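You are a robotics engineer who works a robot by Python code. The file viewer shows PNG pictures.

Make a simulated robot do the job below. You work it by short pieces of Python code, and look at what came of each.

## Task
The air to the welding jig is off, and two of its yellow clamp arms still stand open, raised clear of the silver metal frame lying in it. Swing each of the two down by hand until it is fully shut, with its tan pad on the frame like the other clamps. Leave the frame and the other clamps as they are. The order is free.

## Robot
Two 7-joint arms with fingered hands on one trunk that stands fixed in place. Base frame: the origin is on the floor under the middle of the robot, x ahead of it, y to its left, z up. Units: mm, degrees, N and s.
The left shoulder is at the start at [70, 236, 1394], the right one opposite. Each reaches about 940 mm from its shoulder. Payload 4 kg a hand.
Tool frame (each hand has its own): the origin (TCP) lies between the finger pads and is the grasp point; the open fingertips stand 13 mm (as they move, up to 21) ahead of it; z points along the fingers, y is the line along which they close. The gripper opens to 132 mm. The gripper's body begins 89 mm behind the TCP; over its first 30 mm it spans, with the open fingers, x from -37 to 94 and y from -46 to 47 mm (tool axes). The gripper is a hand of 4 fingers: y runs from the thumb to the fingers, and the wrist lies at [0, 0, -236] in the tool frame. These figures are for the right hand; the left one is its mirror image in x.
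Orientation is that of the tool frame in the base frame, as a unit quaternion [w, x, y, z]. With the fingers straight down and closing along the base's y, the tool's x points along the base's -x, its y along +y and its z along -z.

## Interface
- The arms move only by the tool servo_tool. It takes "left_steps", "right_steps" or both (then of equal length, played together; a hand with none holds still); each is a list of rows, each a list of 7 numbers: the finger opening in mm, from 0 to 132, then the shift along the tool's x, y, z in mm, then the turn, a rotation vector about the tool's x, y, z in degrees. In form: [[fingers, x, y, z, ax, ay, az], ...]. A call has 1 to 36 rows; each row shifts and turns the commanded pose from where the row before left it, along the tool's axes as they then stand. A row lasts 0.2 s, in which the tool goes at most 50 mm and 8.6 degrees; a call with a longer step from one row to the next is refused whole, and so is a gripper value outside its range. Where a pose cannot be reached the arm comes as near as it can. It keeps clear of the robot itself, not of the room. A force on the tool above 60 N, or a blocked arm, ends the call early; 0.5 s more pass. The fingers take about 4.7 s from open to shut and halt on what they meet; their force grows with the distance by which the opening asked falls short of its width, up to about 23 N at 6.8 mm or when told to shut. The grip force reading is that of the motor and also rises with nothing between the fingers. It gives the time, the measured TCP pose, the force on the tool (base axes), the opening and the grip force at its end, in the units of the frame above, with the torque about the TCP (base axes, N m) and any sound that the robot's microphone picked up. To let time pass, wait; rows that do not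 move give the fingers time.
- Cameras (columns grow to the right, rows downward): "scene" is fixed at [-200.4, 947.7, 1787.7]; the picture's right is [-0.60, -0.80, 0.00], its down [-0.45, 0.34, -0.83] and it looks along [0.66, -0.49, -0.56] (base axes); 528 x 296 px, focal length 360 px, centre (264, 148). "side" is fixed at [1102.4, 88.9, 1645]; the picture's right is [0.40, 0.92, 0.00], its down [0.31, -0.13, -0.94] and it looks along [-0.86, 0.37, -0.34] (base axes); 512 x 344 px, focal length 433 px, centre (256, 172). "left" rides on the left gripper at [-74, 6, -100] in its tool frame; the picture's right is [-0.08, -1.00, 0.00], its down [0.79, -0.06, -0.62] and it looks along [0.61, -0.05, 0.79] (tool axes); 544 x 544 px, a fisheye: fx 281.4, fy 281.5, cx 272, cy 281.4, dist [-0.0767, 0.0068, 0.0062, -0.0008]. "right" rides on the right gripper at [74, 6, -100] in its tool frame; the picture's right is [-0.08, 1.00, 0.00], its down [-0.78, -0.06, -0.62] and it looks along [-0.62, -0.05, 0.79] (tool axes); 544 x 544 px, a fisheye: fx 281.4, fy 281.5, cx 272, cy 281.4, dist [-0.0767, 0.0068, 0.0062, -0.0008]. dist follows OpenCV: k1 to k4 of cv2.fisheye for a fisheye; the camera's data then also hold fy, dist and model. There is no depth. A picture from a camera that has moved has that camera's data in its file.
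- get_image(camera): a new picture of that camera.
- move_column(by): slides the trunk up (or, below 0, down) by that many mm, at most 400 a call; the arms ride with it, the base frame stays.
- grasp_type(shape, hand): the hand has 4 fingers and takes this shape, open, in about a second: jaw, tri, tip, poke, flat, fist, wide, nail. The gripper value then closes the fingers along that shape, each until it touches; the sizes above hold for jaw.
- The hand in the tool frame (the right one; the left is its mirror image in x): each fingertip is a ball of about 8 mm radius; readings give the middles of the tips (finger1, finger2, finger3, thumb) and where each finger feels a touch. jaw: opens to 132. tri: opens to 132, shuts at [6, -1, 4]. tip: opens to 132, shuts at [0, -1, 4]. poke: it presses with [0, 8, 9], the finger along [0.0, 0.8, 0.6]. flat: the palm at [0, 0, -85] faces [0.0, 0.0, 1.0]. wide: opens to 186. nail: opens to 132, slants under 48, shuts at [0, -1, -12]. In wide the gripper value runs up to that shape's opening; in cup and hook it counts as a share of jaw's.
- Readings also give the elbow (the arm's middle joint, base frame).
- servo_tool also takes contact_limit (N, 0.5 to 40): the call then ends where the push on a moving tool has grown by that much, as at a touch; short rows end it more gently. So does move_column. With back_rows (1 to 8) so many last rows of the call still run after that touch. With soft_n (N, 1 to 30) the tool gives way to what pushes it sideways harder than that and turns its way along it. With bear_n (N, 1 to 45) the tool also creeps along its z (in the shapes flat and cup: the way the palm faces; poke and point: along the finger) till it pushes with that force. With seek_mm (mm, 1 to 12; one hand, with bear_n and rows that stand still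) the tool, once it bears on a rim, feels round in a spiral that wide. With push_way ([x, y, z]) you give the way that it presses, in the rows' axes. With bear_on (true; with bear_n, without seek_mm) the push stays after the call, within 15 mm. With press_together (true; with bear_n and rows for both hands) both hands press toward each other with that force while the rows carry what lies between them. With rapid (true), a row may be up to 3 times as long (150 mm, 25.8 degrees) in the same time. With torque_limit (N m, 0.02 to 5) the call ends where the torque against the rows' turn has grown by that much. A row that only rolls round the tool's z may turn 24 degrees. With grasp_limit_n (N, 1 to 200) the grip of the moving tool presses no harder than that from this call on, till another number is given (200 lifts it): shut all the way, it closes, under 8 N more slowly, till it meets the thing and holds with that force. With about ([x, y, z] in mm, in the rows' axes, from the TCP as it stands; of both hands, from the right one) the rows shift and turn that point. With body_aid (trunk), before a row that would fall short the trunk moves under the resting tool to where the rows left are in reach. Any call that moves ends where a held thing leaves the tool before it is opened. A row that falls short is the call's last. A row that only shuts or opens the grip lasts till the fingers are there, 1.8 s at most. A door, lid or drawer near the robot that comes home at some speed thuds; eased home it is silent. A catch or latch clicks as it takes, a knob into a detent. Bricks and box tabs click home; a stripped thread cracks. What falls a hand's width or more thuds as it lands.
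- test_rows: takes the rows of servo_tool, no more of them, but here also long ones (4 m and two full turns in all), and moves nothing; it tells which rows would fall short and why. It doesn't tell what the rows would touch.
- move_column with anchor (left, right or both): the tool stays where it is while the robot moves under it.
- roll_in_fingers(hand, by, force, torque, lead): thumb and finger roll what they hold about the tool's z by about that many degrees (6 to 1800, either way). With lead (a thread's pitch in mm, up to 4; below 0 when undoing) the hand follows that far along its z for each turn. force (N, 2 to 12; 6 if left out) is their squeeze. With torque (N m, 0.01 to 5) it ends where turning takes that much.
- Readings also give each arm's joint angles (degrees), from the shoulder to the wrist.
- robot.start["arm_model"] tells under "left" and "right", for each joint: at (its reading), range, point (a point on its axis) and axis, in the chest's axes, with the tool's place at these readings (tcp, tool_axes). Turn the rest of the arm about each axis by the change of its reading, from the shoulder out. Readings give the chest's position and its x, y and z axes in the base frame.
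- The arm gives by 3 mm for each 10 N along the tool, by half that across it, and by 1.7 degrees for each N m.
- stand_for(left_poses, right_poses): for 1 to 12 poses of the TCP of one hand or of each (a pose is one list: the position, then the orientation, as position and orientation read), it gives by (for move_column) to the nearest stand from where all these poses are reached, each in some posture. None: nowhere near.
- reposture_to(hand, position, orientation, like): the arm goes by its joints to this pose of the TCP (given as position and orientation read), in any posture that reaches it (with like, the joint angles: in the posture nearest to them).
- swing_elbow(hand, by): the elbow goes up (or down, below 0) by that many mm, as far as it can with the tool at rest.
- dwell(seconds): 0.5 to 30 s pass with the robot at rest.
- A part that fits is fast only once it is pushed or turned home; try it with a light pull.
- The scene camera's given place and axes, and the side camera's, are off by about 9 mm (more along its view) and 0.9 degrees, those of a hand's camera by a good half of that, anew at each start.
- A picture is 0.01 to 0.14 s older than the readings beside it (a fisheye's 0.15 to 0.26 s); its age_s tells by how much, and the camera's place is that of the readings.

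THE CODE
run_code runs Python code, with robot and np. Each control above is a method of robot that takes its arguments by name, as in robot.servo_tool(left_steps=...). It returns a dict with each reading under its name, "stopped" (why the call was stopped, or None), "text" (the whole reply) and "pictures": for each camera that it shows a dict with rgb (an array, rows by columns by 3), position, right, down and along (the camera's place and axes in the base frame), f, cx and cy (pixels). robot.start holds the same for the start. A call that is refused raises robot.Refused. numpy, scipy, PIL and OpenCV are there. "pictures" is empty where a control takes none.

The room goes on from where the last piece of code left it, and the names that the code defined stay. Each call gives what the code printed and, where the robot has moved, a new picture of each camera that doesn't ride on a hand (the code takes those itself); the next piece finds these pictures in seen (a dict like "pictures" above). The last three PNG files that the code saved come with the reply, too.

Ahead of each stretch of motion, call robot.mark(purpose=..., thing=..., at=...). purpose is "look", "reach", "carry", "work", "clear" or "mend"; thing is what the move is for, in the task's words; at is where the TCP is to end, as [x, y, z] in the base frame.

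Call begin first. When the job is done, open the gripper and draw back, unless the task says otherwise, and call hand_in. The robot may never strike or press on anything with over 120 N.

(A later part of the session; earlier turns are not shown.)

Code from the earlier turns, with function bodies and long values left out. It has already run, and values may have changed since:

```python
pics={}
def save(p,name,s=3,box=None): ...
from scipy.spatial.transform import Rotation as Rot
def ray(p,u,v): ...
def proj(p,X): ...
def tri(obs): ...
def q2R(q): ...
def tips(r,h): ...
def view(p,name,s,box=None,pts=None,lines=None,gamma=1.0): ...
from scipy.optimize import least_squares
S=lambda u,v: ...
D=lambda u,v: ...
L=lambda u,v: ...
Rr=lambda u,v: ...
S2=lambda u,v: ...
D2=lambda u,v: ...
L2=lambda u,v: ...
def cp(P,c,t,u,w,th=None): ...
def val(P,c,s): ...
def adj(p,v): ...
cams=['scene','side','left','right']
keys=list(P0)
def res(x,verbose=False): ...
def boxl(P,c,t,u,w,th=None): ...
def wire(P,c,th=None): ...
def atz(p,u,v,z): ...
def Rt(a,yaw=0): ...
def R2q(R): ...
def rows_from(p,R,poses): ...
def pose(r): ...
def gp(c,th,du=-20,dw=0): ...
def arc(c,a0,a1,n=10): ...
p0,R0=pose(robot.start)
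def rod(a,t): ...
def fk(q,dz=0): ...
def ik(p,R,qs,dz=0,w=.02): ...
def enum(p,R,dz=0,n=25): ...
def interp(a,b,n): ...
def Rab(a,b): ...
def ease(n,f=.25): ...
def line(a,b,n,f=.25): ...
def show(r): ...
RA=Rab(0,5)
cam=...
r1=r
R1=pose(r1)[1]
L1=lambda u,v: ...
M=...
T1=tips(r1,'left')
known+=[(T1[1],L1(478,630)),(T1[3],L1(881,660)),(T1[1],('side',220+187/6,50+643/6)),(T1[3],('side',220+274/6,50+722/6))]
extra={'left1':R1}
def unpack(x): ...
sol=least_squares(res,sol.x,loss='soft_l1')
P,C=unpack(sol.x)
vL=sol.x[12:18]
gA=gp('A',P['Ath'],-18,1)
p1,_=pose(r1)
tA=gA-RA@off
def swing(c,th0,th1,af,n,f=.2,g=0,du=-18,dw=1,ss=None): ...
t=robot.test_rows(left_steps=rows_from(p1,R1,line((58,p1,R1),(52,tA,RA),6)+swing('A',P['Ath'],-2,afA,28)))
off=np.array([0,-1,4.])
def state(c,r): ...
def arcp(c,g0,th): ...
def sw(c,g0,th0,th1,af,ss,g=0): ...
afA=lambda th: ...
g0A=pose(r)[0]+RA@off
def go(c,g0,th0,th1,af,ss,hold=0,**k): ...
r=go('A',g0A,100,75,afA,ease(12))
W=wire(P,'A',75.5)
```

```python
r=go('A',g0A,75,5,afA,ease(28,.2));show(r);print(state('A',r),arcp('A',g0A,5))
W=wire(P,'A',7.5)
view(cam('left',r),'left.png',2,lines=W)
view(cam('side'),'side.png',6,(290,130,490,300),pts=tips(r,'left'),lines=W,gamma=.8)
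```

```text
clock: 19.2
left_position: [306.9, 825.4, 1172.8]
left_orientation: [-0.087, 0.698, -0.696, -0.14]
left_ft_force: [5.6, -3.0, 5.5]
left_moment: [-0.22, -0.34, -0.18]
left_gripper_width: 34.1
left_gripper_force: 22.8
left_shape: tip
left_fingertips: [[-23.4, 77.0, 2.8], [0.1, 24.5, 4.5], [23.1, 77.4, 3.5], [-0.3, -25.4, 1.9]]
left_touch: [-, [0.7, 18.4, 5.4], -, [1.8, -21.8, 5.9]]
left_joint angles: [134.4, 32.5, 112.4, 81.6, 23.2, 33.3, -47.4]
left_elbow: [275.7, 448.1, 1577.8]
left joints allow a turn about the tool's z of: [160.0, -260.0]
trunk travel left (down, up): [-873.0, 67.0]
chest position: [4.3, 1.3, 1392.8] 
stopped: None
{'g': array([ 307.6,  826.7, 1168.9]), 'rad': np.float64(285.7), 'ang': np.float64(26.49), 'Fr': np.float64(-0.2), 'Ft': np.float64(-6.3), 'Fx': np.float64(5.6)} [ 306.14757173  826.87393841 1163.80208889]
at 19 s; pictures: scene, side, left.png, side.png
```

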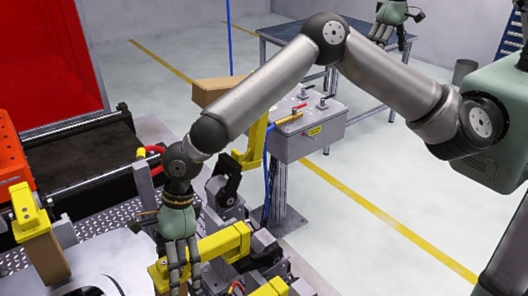

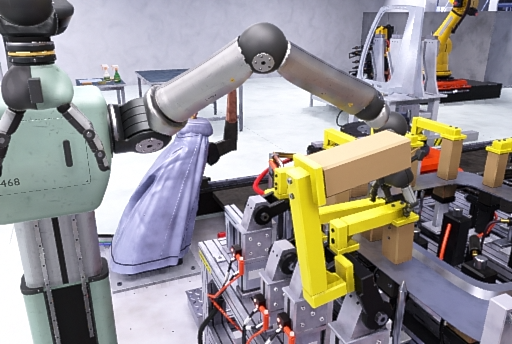

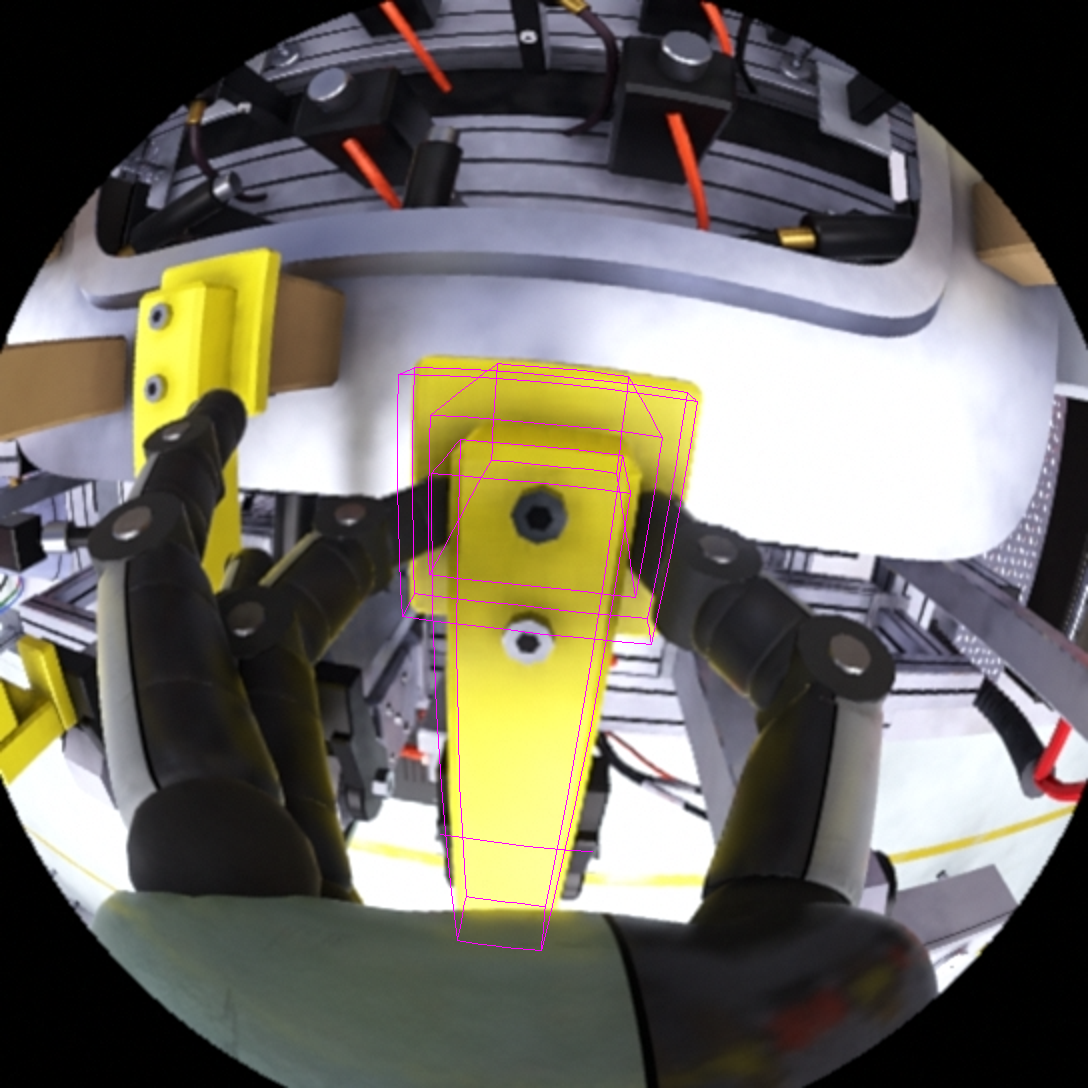

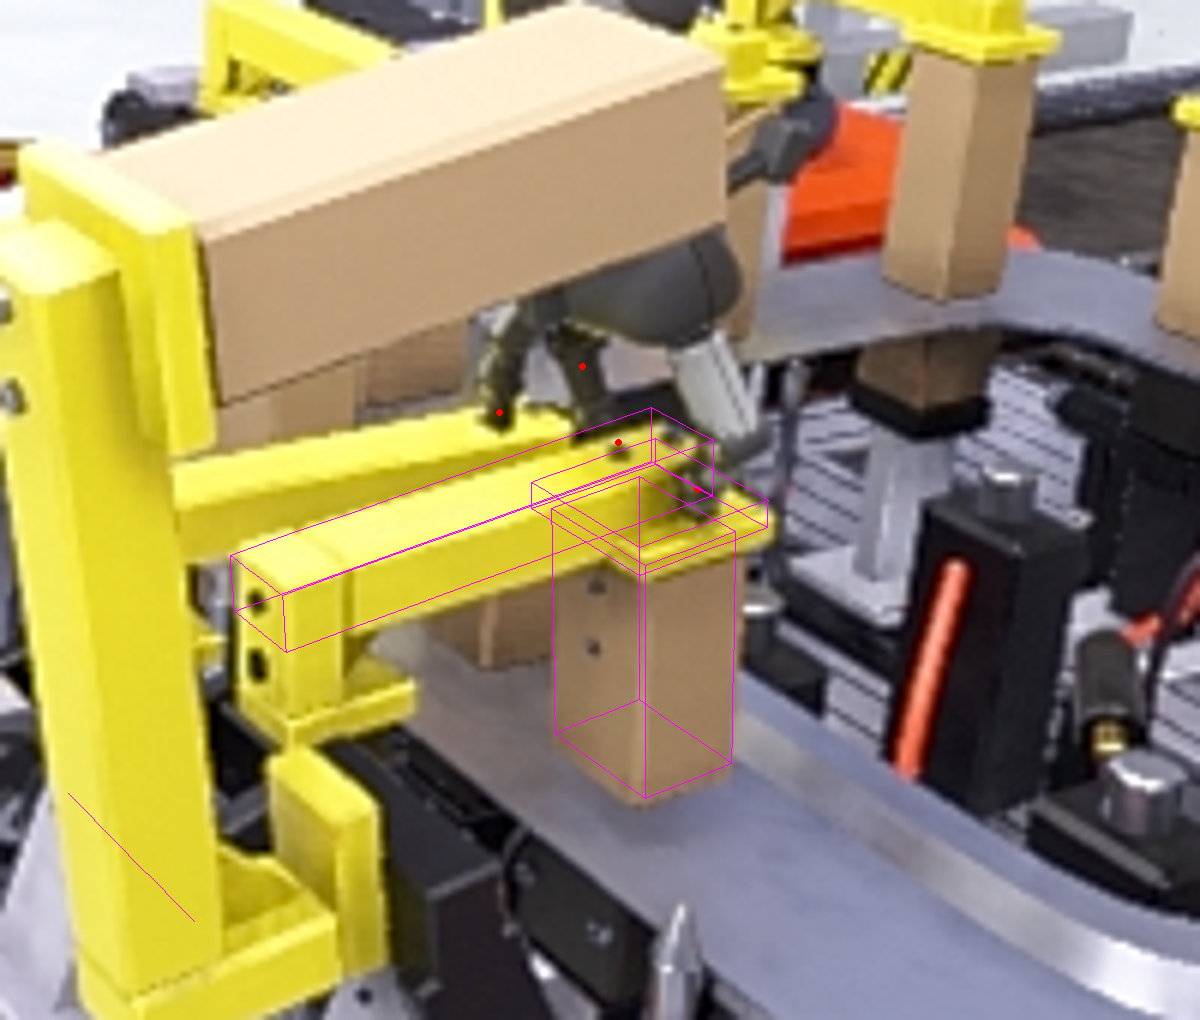

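```python
r=go('A',g0A,5,-6,afA,np.linspace(0,1,16)[1:],contact_limit=25);show(r);print(state('A',r),arcp('A',g0A,0))
W=wire(P,'A',0)
view(cam('left',r),'left.png',2,lines=W)
sd=cam('side')
view(sd,'side.png',6,(290,150,490,310),pts=tips(r,'left'),lines=W,gamma=.8)
view(sd,'side2.png',10,(350,200,450,300))
```

```text
clock: 21.6
left_position: [308.3, 832.5, 1160.9]
left_orientation: [-0.102, 0.698, -0.694, -0.145]
left_ft_force: [-2.1, -8.9, 6.0]
left_moment: [-0.1, -0.11, 0.0]
left_gripper_width: 34.4
left_gripper_force: 22.8
left_shape: tip
left_fingertips: [[-23.4, 77.0, 2.8], [0.3, 26.0, 5.2], [23.1, 77.4, 3.5], [-0.1, -24.8, 2.0]]
left_touch: [-, [-0.2, 20.2, 3.6], -, [1.2, -20.1, 4.4]]
left_joint angles: [133.2, 33.8, 114.0, 81.2, 21.6, 30.4, -47.6]
left_elbow: [275.8, 453.9, 1569.5]
left joints allow a turn about the tool's z of: [160.0, -270.0]
trunk travel left (down, up): [-873.0, 67.0]
chest position: [1.3, 0.8, 1392.2]
stopped in row 9 (left hand): the force on the tool changed by as much as was asked; the commanded pose now lies on the row's line, as far along as the tool got 
stopped: stopped in row 9 (left hand): the force on the tool changed by as much as was asked; the commanded pose now lies on the row's line, as far along as the tool got
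{'g': array([ 309.1,  833.9, 1157.1]), 'rad': np.float64(287.2), 'ang': np.float64(23.74), 'Fr': np.float64(-5.7), 'Ft': np.float64(-9.1), 'Fx': np.float64(-2.1)} [ 306.14757173  836.55874435 1141.03800163]
at 22 s; pictures: scene, side, left.png, side.png, side2.png
```

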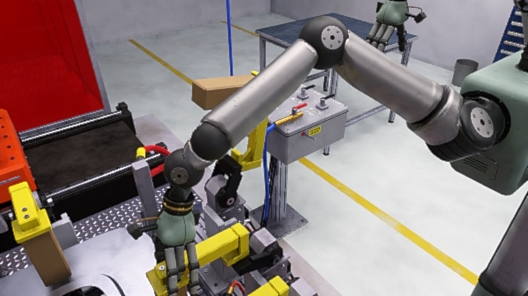

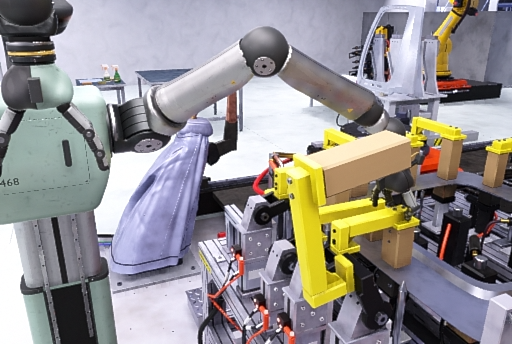

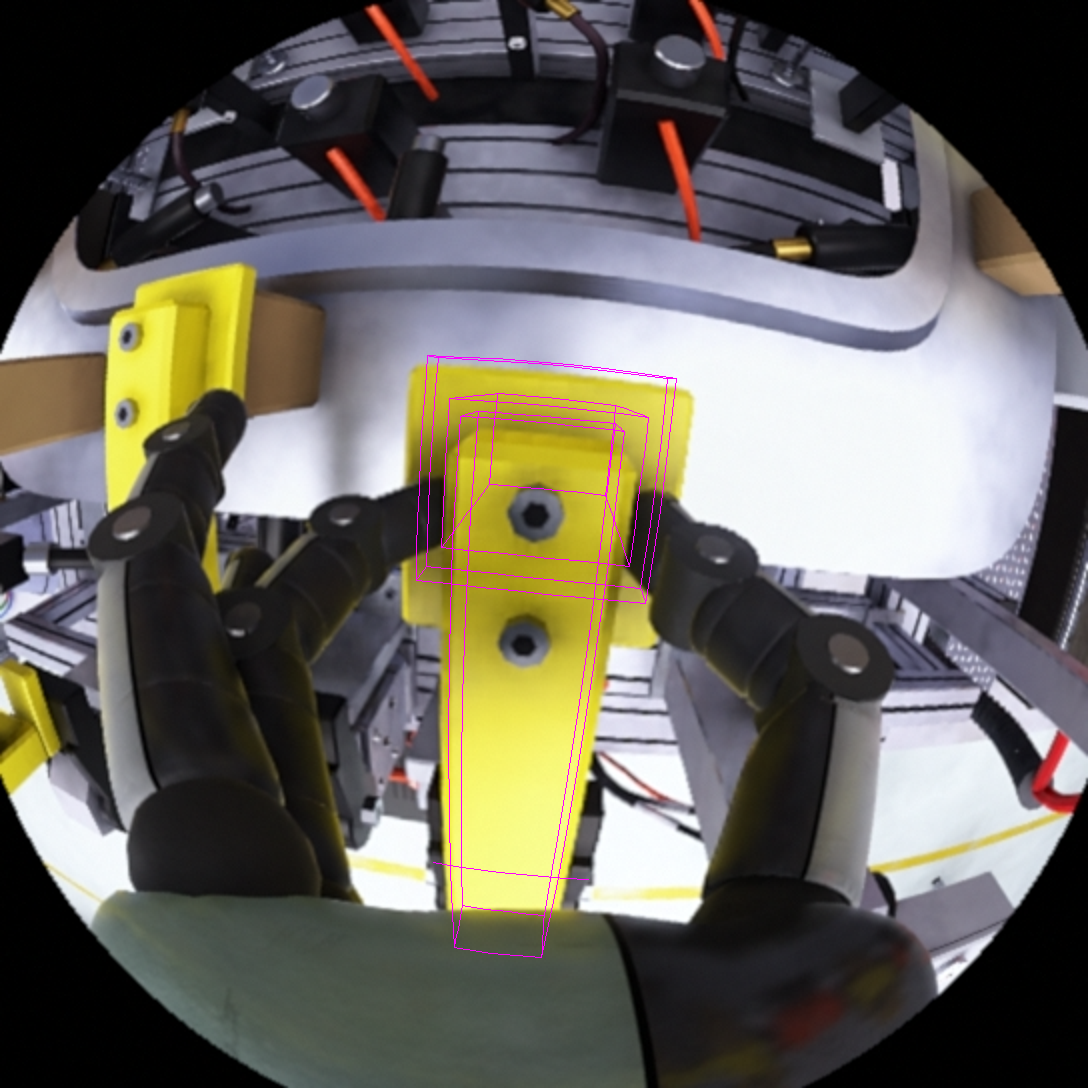

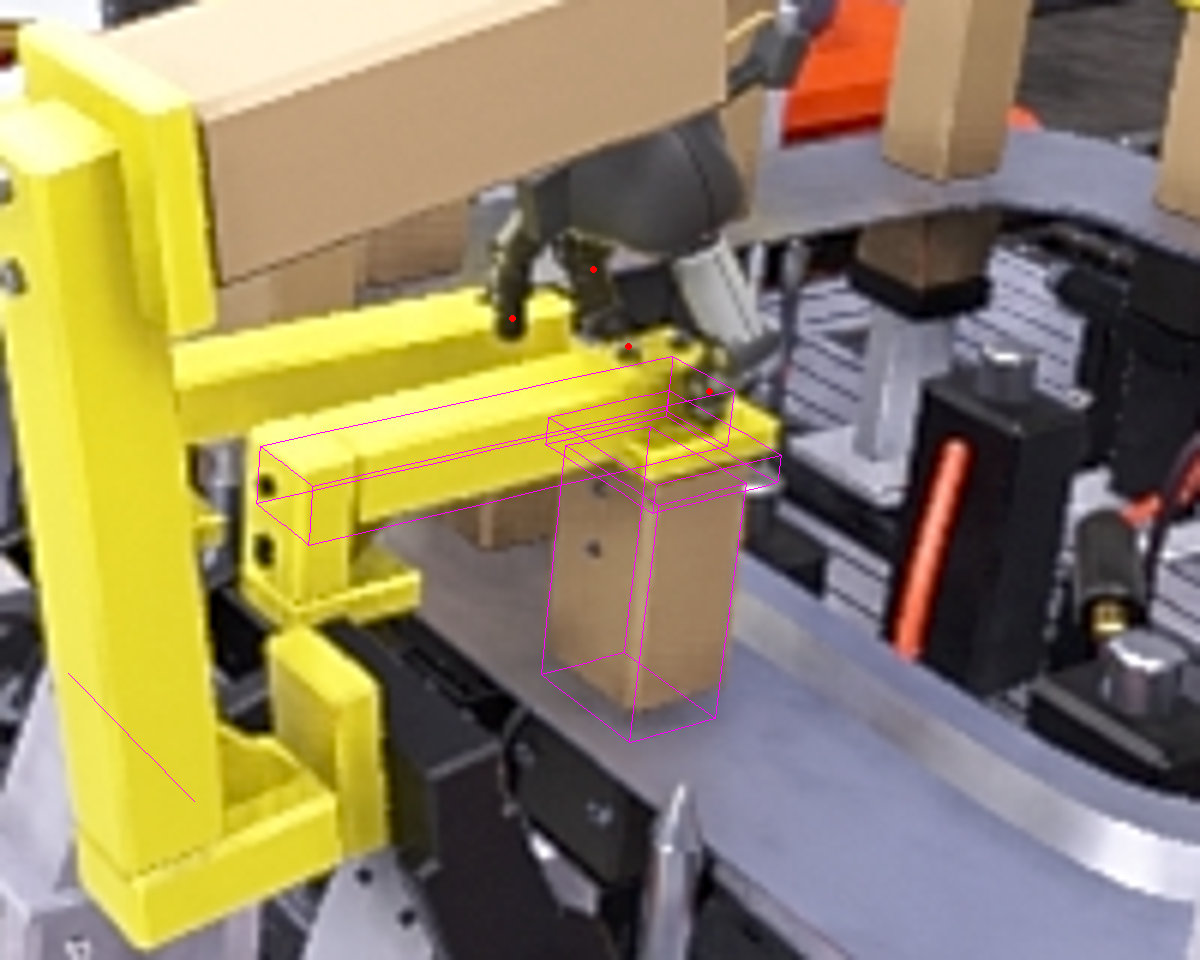

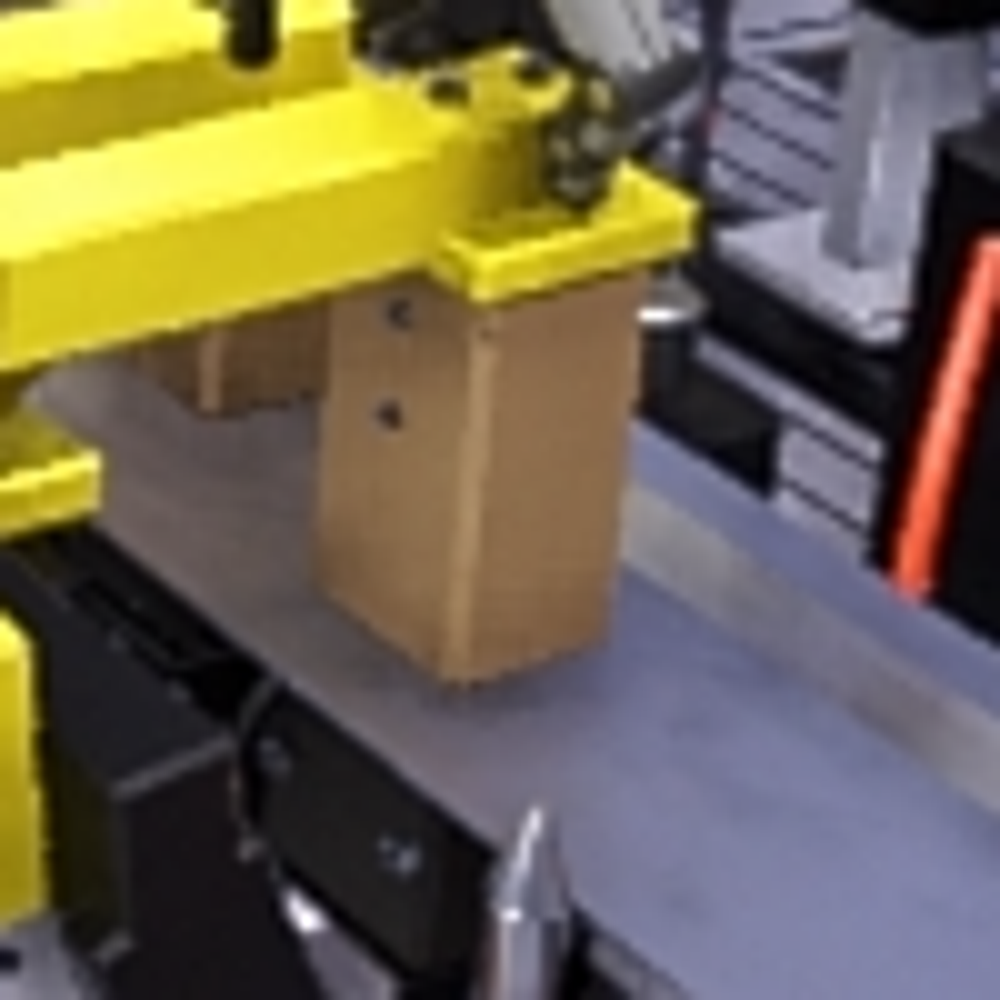

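```python
rA1=r;lA=cam('left',r)
print('neighbour pad bottom corners',tri([(lA,321/2,400/2),(C['side'],230+850/6,110+789/6)]),tri([(lA,325/2,315/2),(C['side'],230+928/6,110+767/6)]))
print('neighbour bolts',tri([(lA,130/2,336/2),(C['side'],230+897/6,110+530/6)]),tri([(lA,125/2,413/2),(C['side'],230+847/6,110+540/6)]))
print('far pad bottom',tri([(lA,975/2,262/2),(C['scene'],212/3,826/3)]),tri([(lA,975/2,195/2),(C['scene'],140/3,858/3)]))
for th in (0,2,3,4,5): print(th,((proj(sd,[cp(P,'A',P['Adw'],P['Adu0'],P['Awp'],th),cp(P,'A',P['pw'],P['Apu0'],P['Awq'],th),cp(P,'A',P['pw'],P['Apu1'],P['Awb'],th)])-[350,200])*10).round(0).tolist(),cp(P,'A',P['Adw'],P['Adu0'],P['Awp'],th).round(0))
W=wire(P,'A',3.8)
view(lA,'left.png',2,lines=W);view(sd,'side.png',6,(290,150,490,310),lines=W,gamma=.8)
```

```text
neighbour pad bottom corners (array([ 181.2,  851.3, 1001.4]), [0.6, 0.6]) (array([ 180.6,  899. , 1003.1]), [1.1, 1.1])
neighbour bolts (array([ 154.5,  885.3, 1127.4]), [3.0, 3.0]) (array([ 153.5,  856.1, 1127. ]), [3.0, 3.0])
far pad bottom (array([ 558.6, 1000.5, 1010.2]), [0.2, 0.2]) (array([ 564.3, 1055.8, 1009.2]), [1.3, 1.3])
0 [[450.0, 738.0], [488.0, 356.0], [702.0, 259.0]] [337. 810. 993.]
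2 [[458.0, 709.0], [484.0, 329.0], [698.0, 225.0]] [ 337.  811. 1001.]
3 [[461.0, 695.0], [481.0, 316.0], [695.0, 208.0]] [ 337.  812. 1005.]
4 [[465.0, 681.0], [478.0, 303.0], [692.0, 191.0]] [ 337.  812. 1010.]
5 [[468.0, 667.0], [475.0, 291.0], [689.0, 175.0]] [ 337.  813. 1014.]
at 22 s; pictures: left.png, side.png
```

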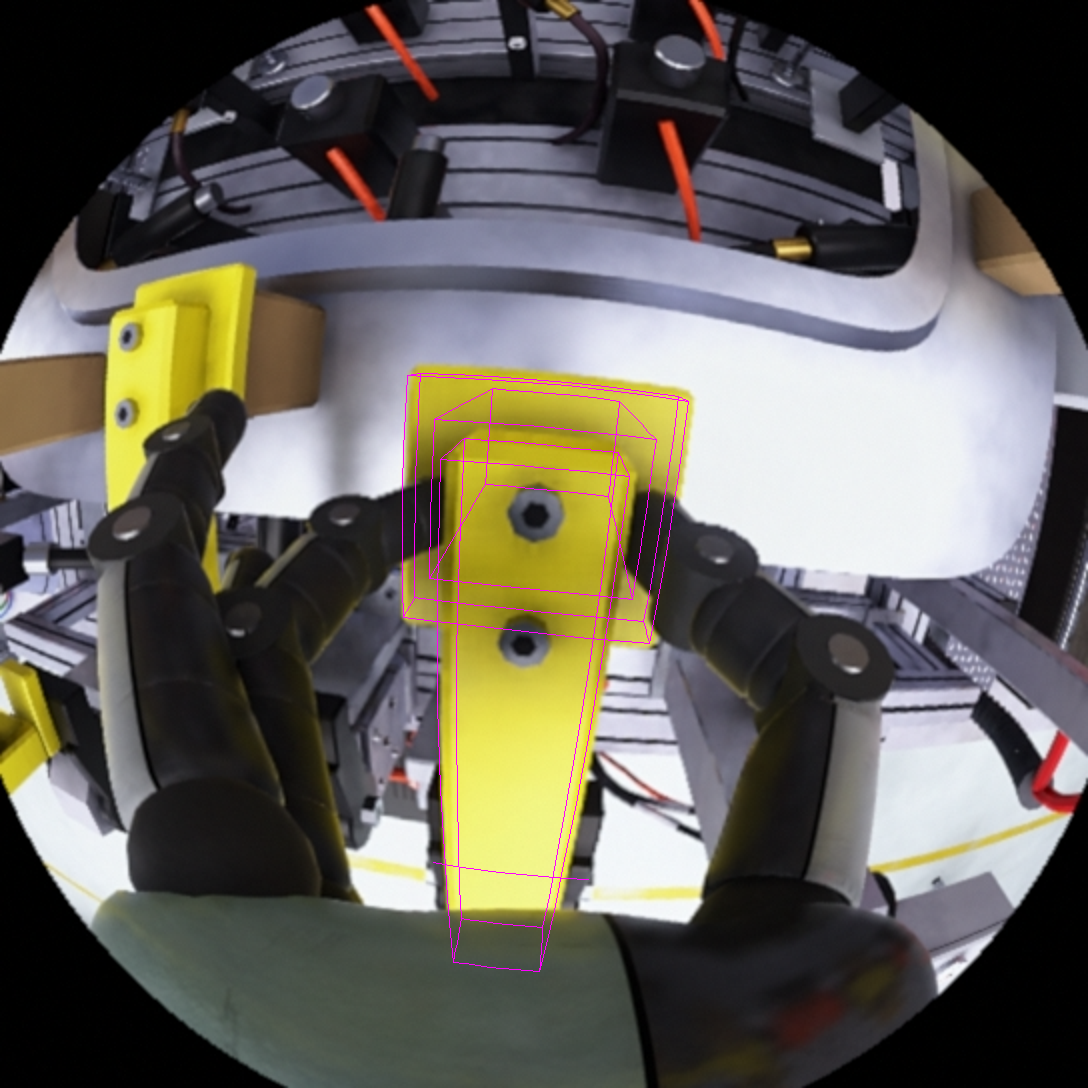

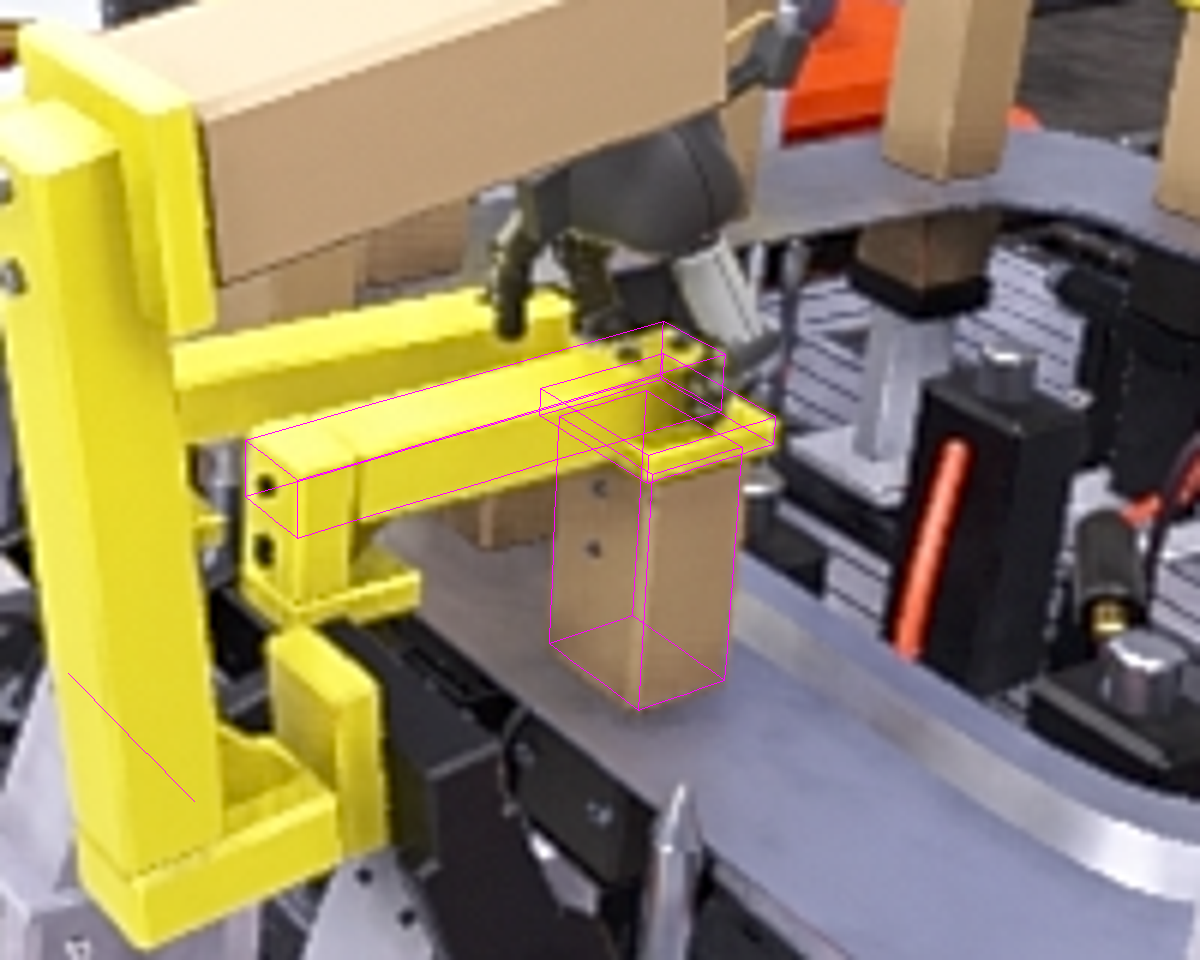

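```python
def tang(c,r,back=1.5):
    a=np.radians(state(c,r)['ang']-back);return pose(r)[1].T@np.array([0,np.sin(a),-np.cos(a)])
r=robot.servo_tool(left_steps=[[0]*7]*6,bear_n=40,push_way=list(map(float,tang('A',r))));show(r);print(state('A',r))
lA=cam('left',r);sd=cam('side');W=wire(P,'A',0)
view(lA,'left.png',2,lines=W);view(sd,'side.png',6,(290,150,490,310),lines=W,gamma=.8);view(sd,'side2.png',10,(350,200,450,300))
```

```text
clock: 23.1
left_position: [310.4, 831.8, 1159.4]
left_orientation: [-0.109, 0.697, -0.694, -0.145]
left_ft_force: [-3.2, -18.9, 33.7]
left_mean force: [-2.55, -15.34, 24.43]
left_moment: [-0.18, -0.39, -0.07]
left_gripper_width: 36.4
left_gripper_force: 23.2
left_shape: tip
left_fingertips: [[-23.4, 77.0, 2.8], [0.3, 27.2, 4.9], [23.1, 77.4, 3.5], [-0.4, -21.9, 1.3]]
left_touch: [-, [-0.1, 21.8, 5.3], -, [3.0, -19.9, 8.8]]
left_joint angles: [132.2, 35.1, 114.7, 79.5, 21.7, 30.0, -47.2]
left_elbow: [277.6, 458.7, 1563.7]
left joints allow a turn about the tool's z of: [170.0, -260.0]
trunk travel left (down, up): [-873.0, 67.0]
chest position: [-0.3, -7.3, 1392.6] 
stopped: None
{'g': array([ 311.2,  833.2, 1155.6]), 'rad': np.float64(286.0), 'ang': np.float64(23.52), 'Fr': np.float64(-4.3), 'Ft': np.float64(-28.5), 'Fx': np.float64(-2.55)}
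at 23 s; pictures: scene, side, left.png, side.png, side2.png
```

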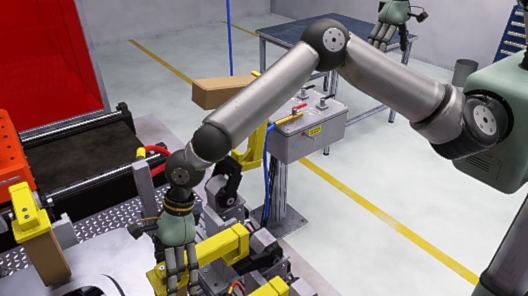

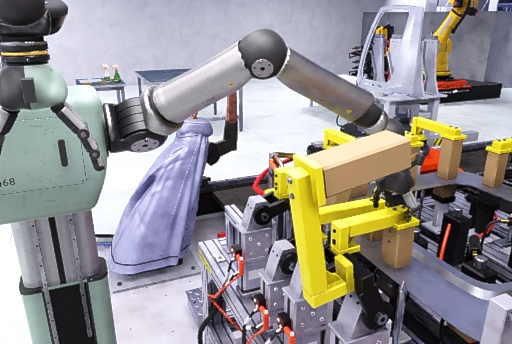

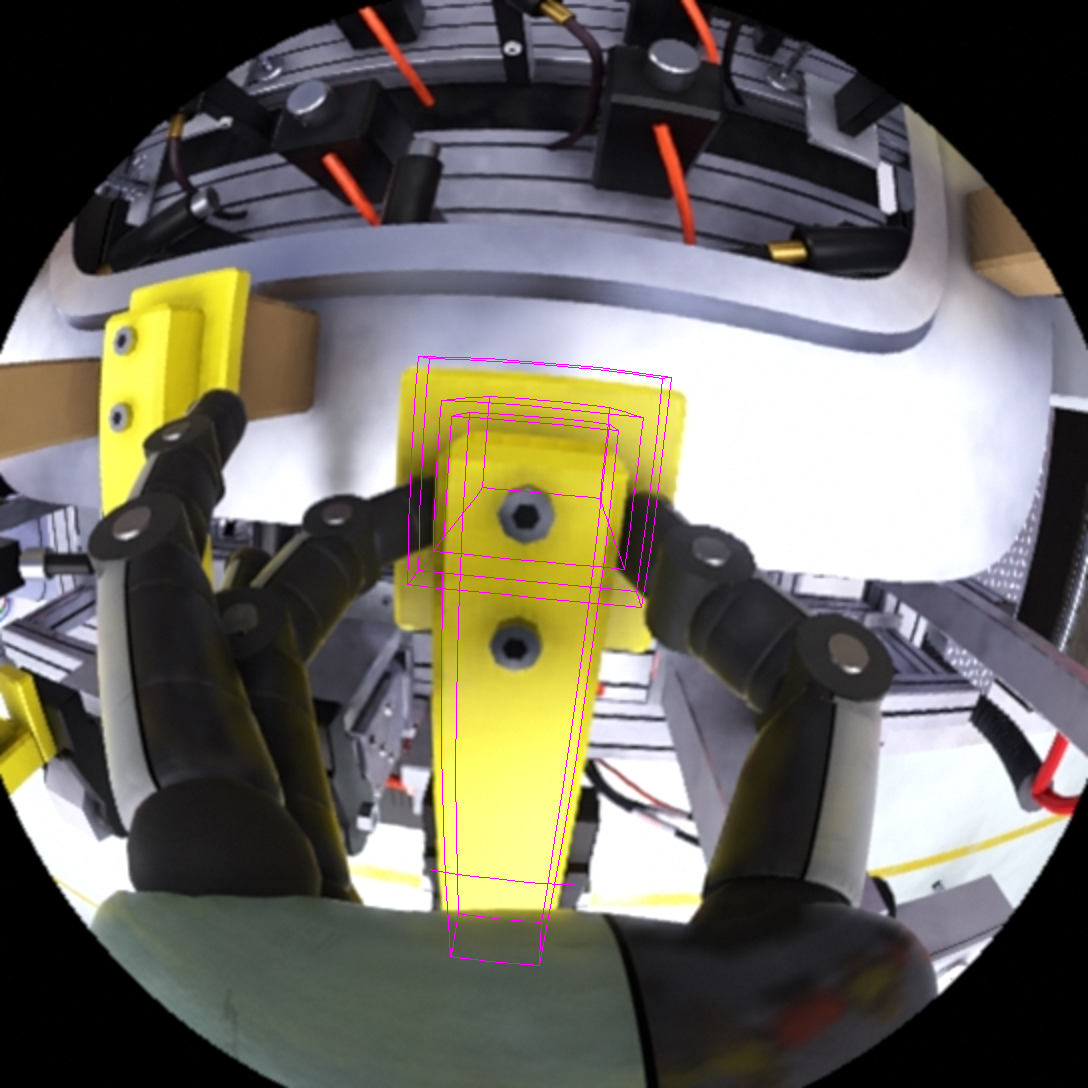

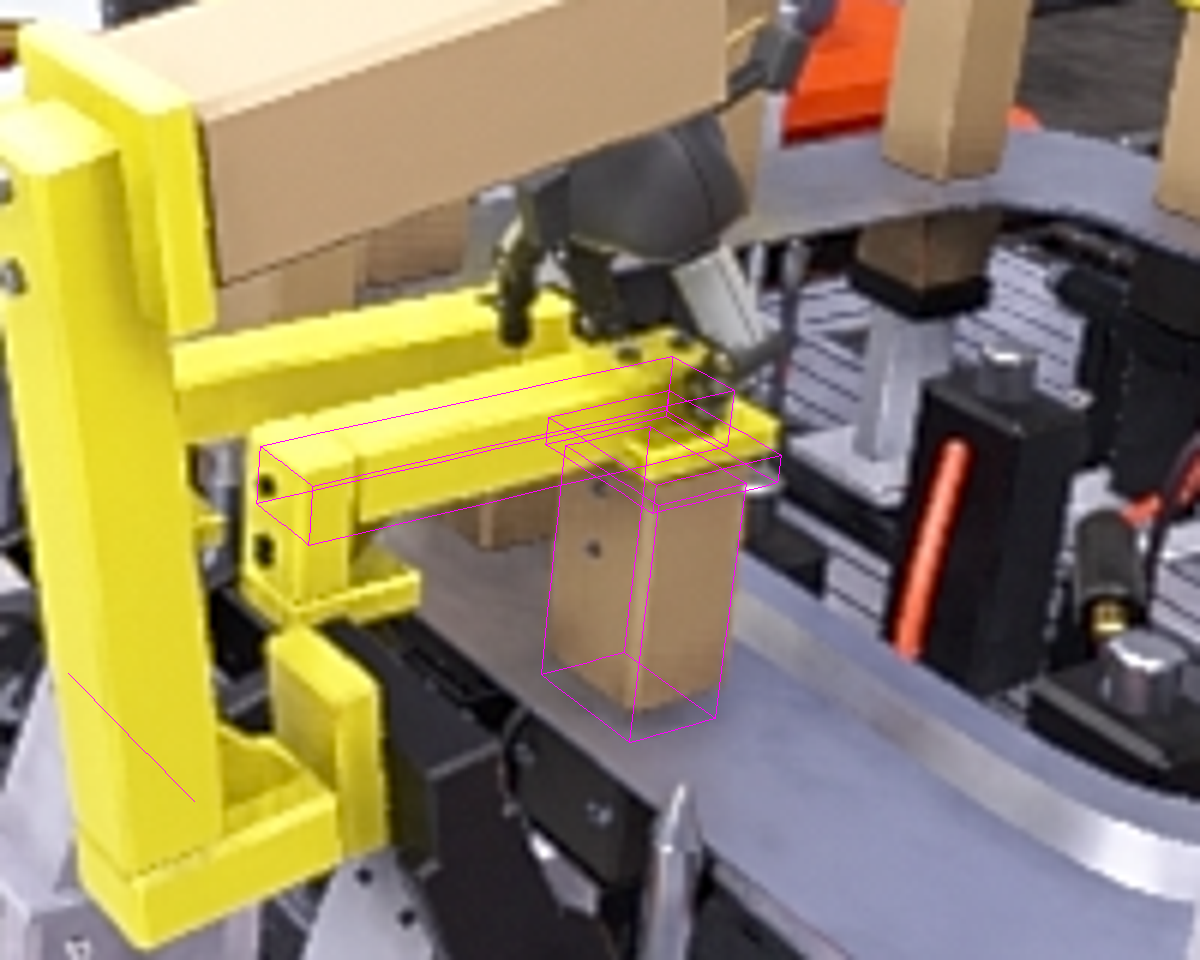

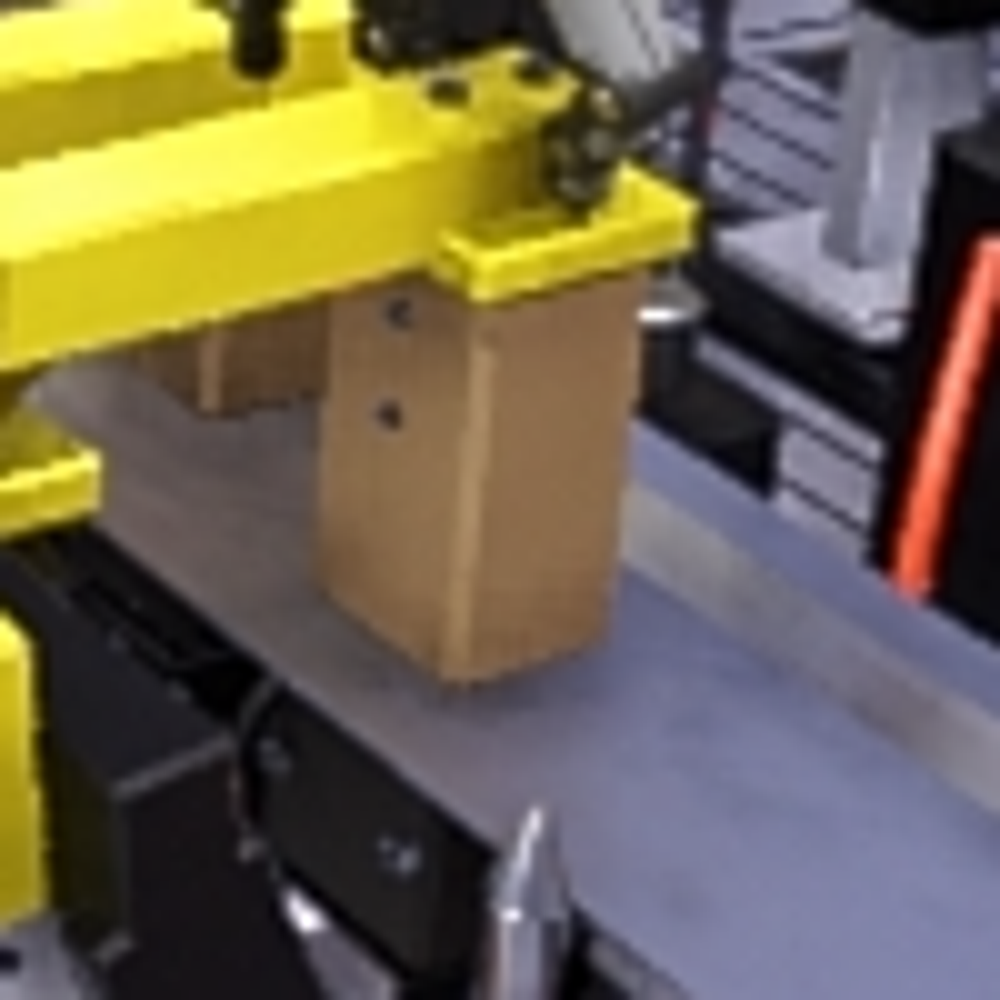

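```python
rA2=r
def avg(c,n=4):
    ps=[robot.get_image(camera=c)['pictures'][c] for i in range(n)];p=dict(ps[-1]);p['rgb']=np.mean([q['rgb'] for q in ps],0);return p
pics['sideA']=avg('side');pics['sceneA']=avg('scene');pics['leftA']=avg('left')
rr=robot.get_image(camera='left');print(rr['text'][:600])
view(pics['sideA'],'side.png',12,(310,185,430,280));view(pics['sceneA'],'scene.png',7,(100,196,310,296));view(pics['leftA'],'left.png',3,gamma=1.3)
```

```text
taken
at 23 s; pictures: side.png, scene.png, left.png
```

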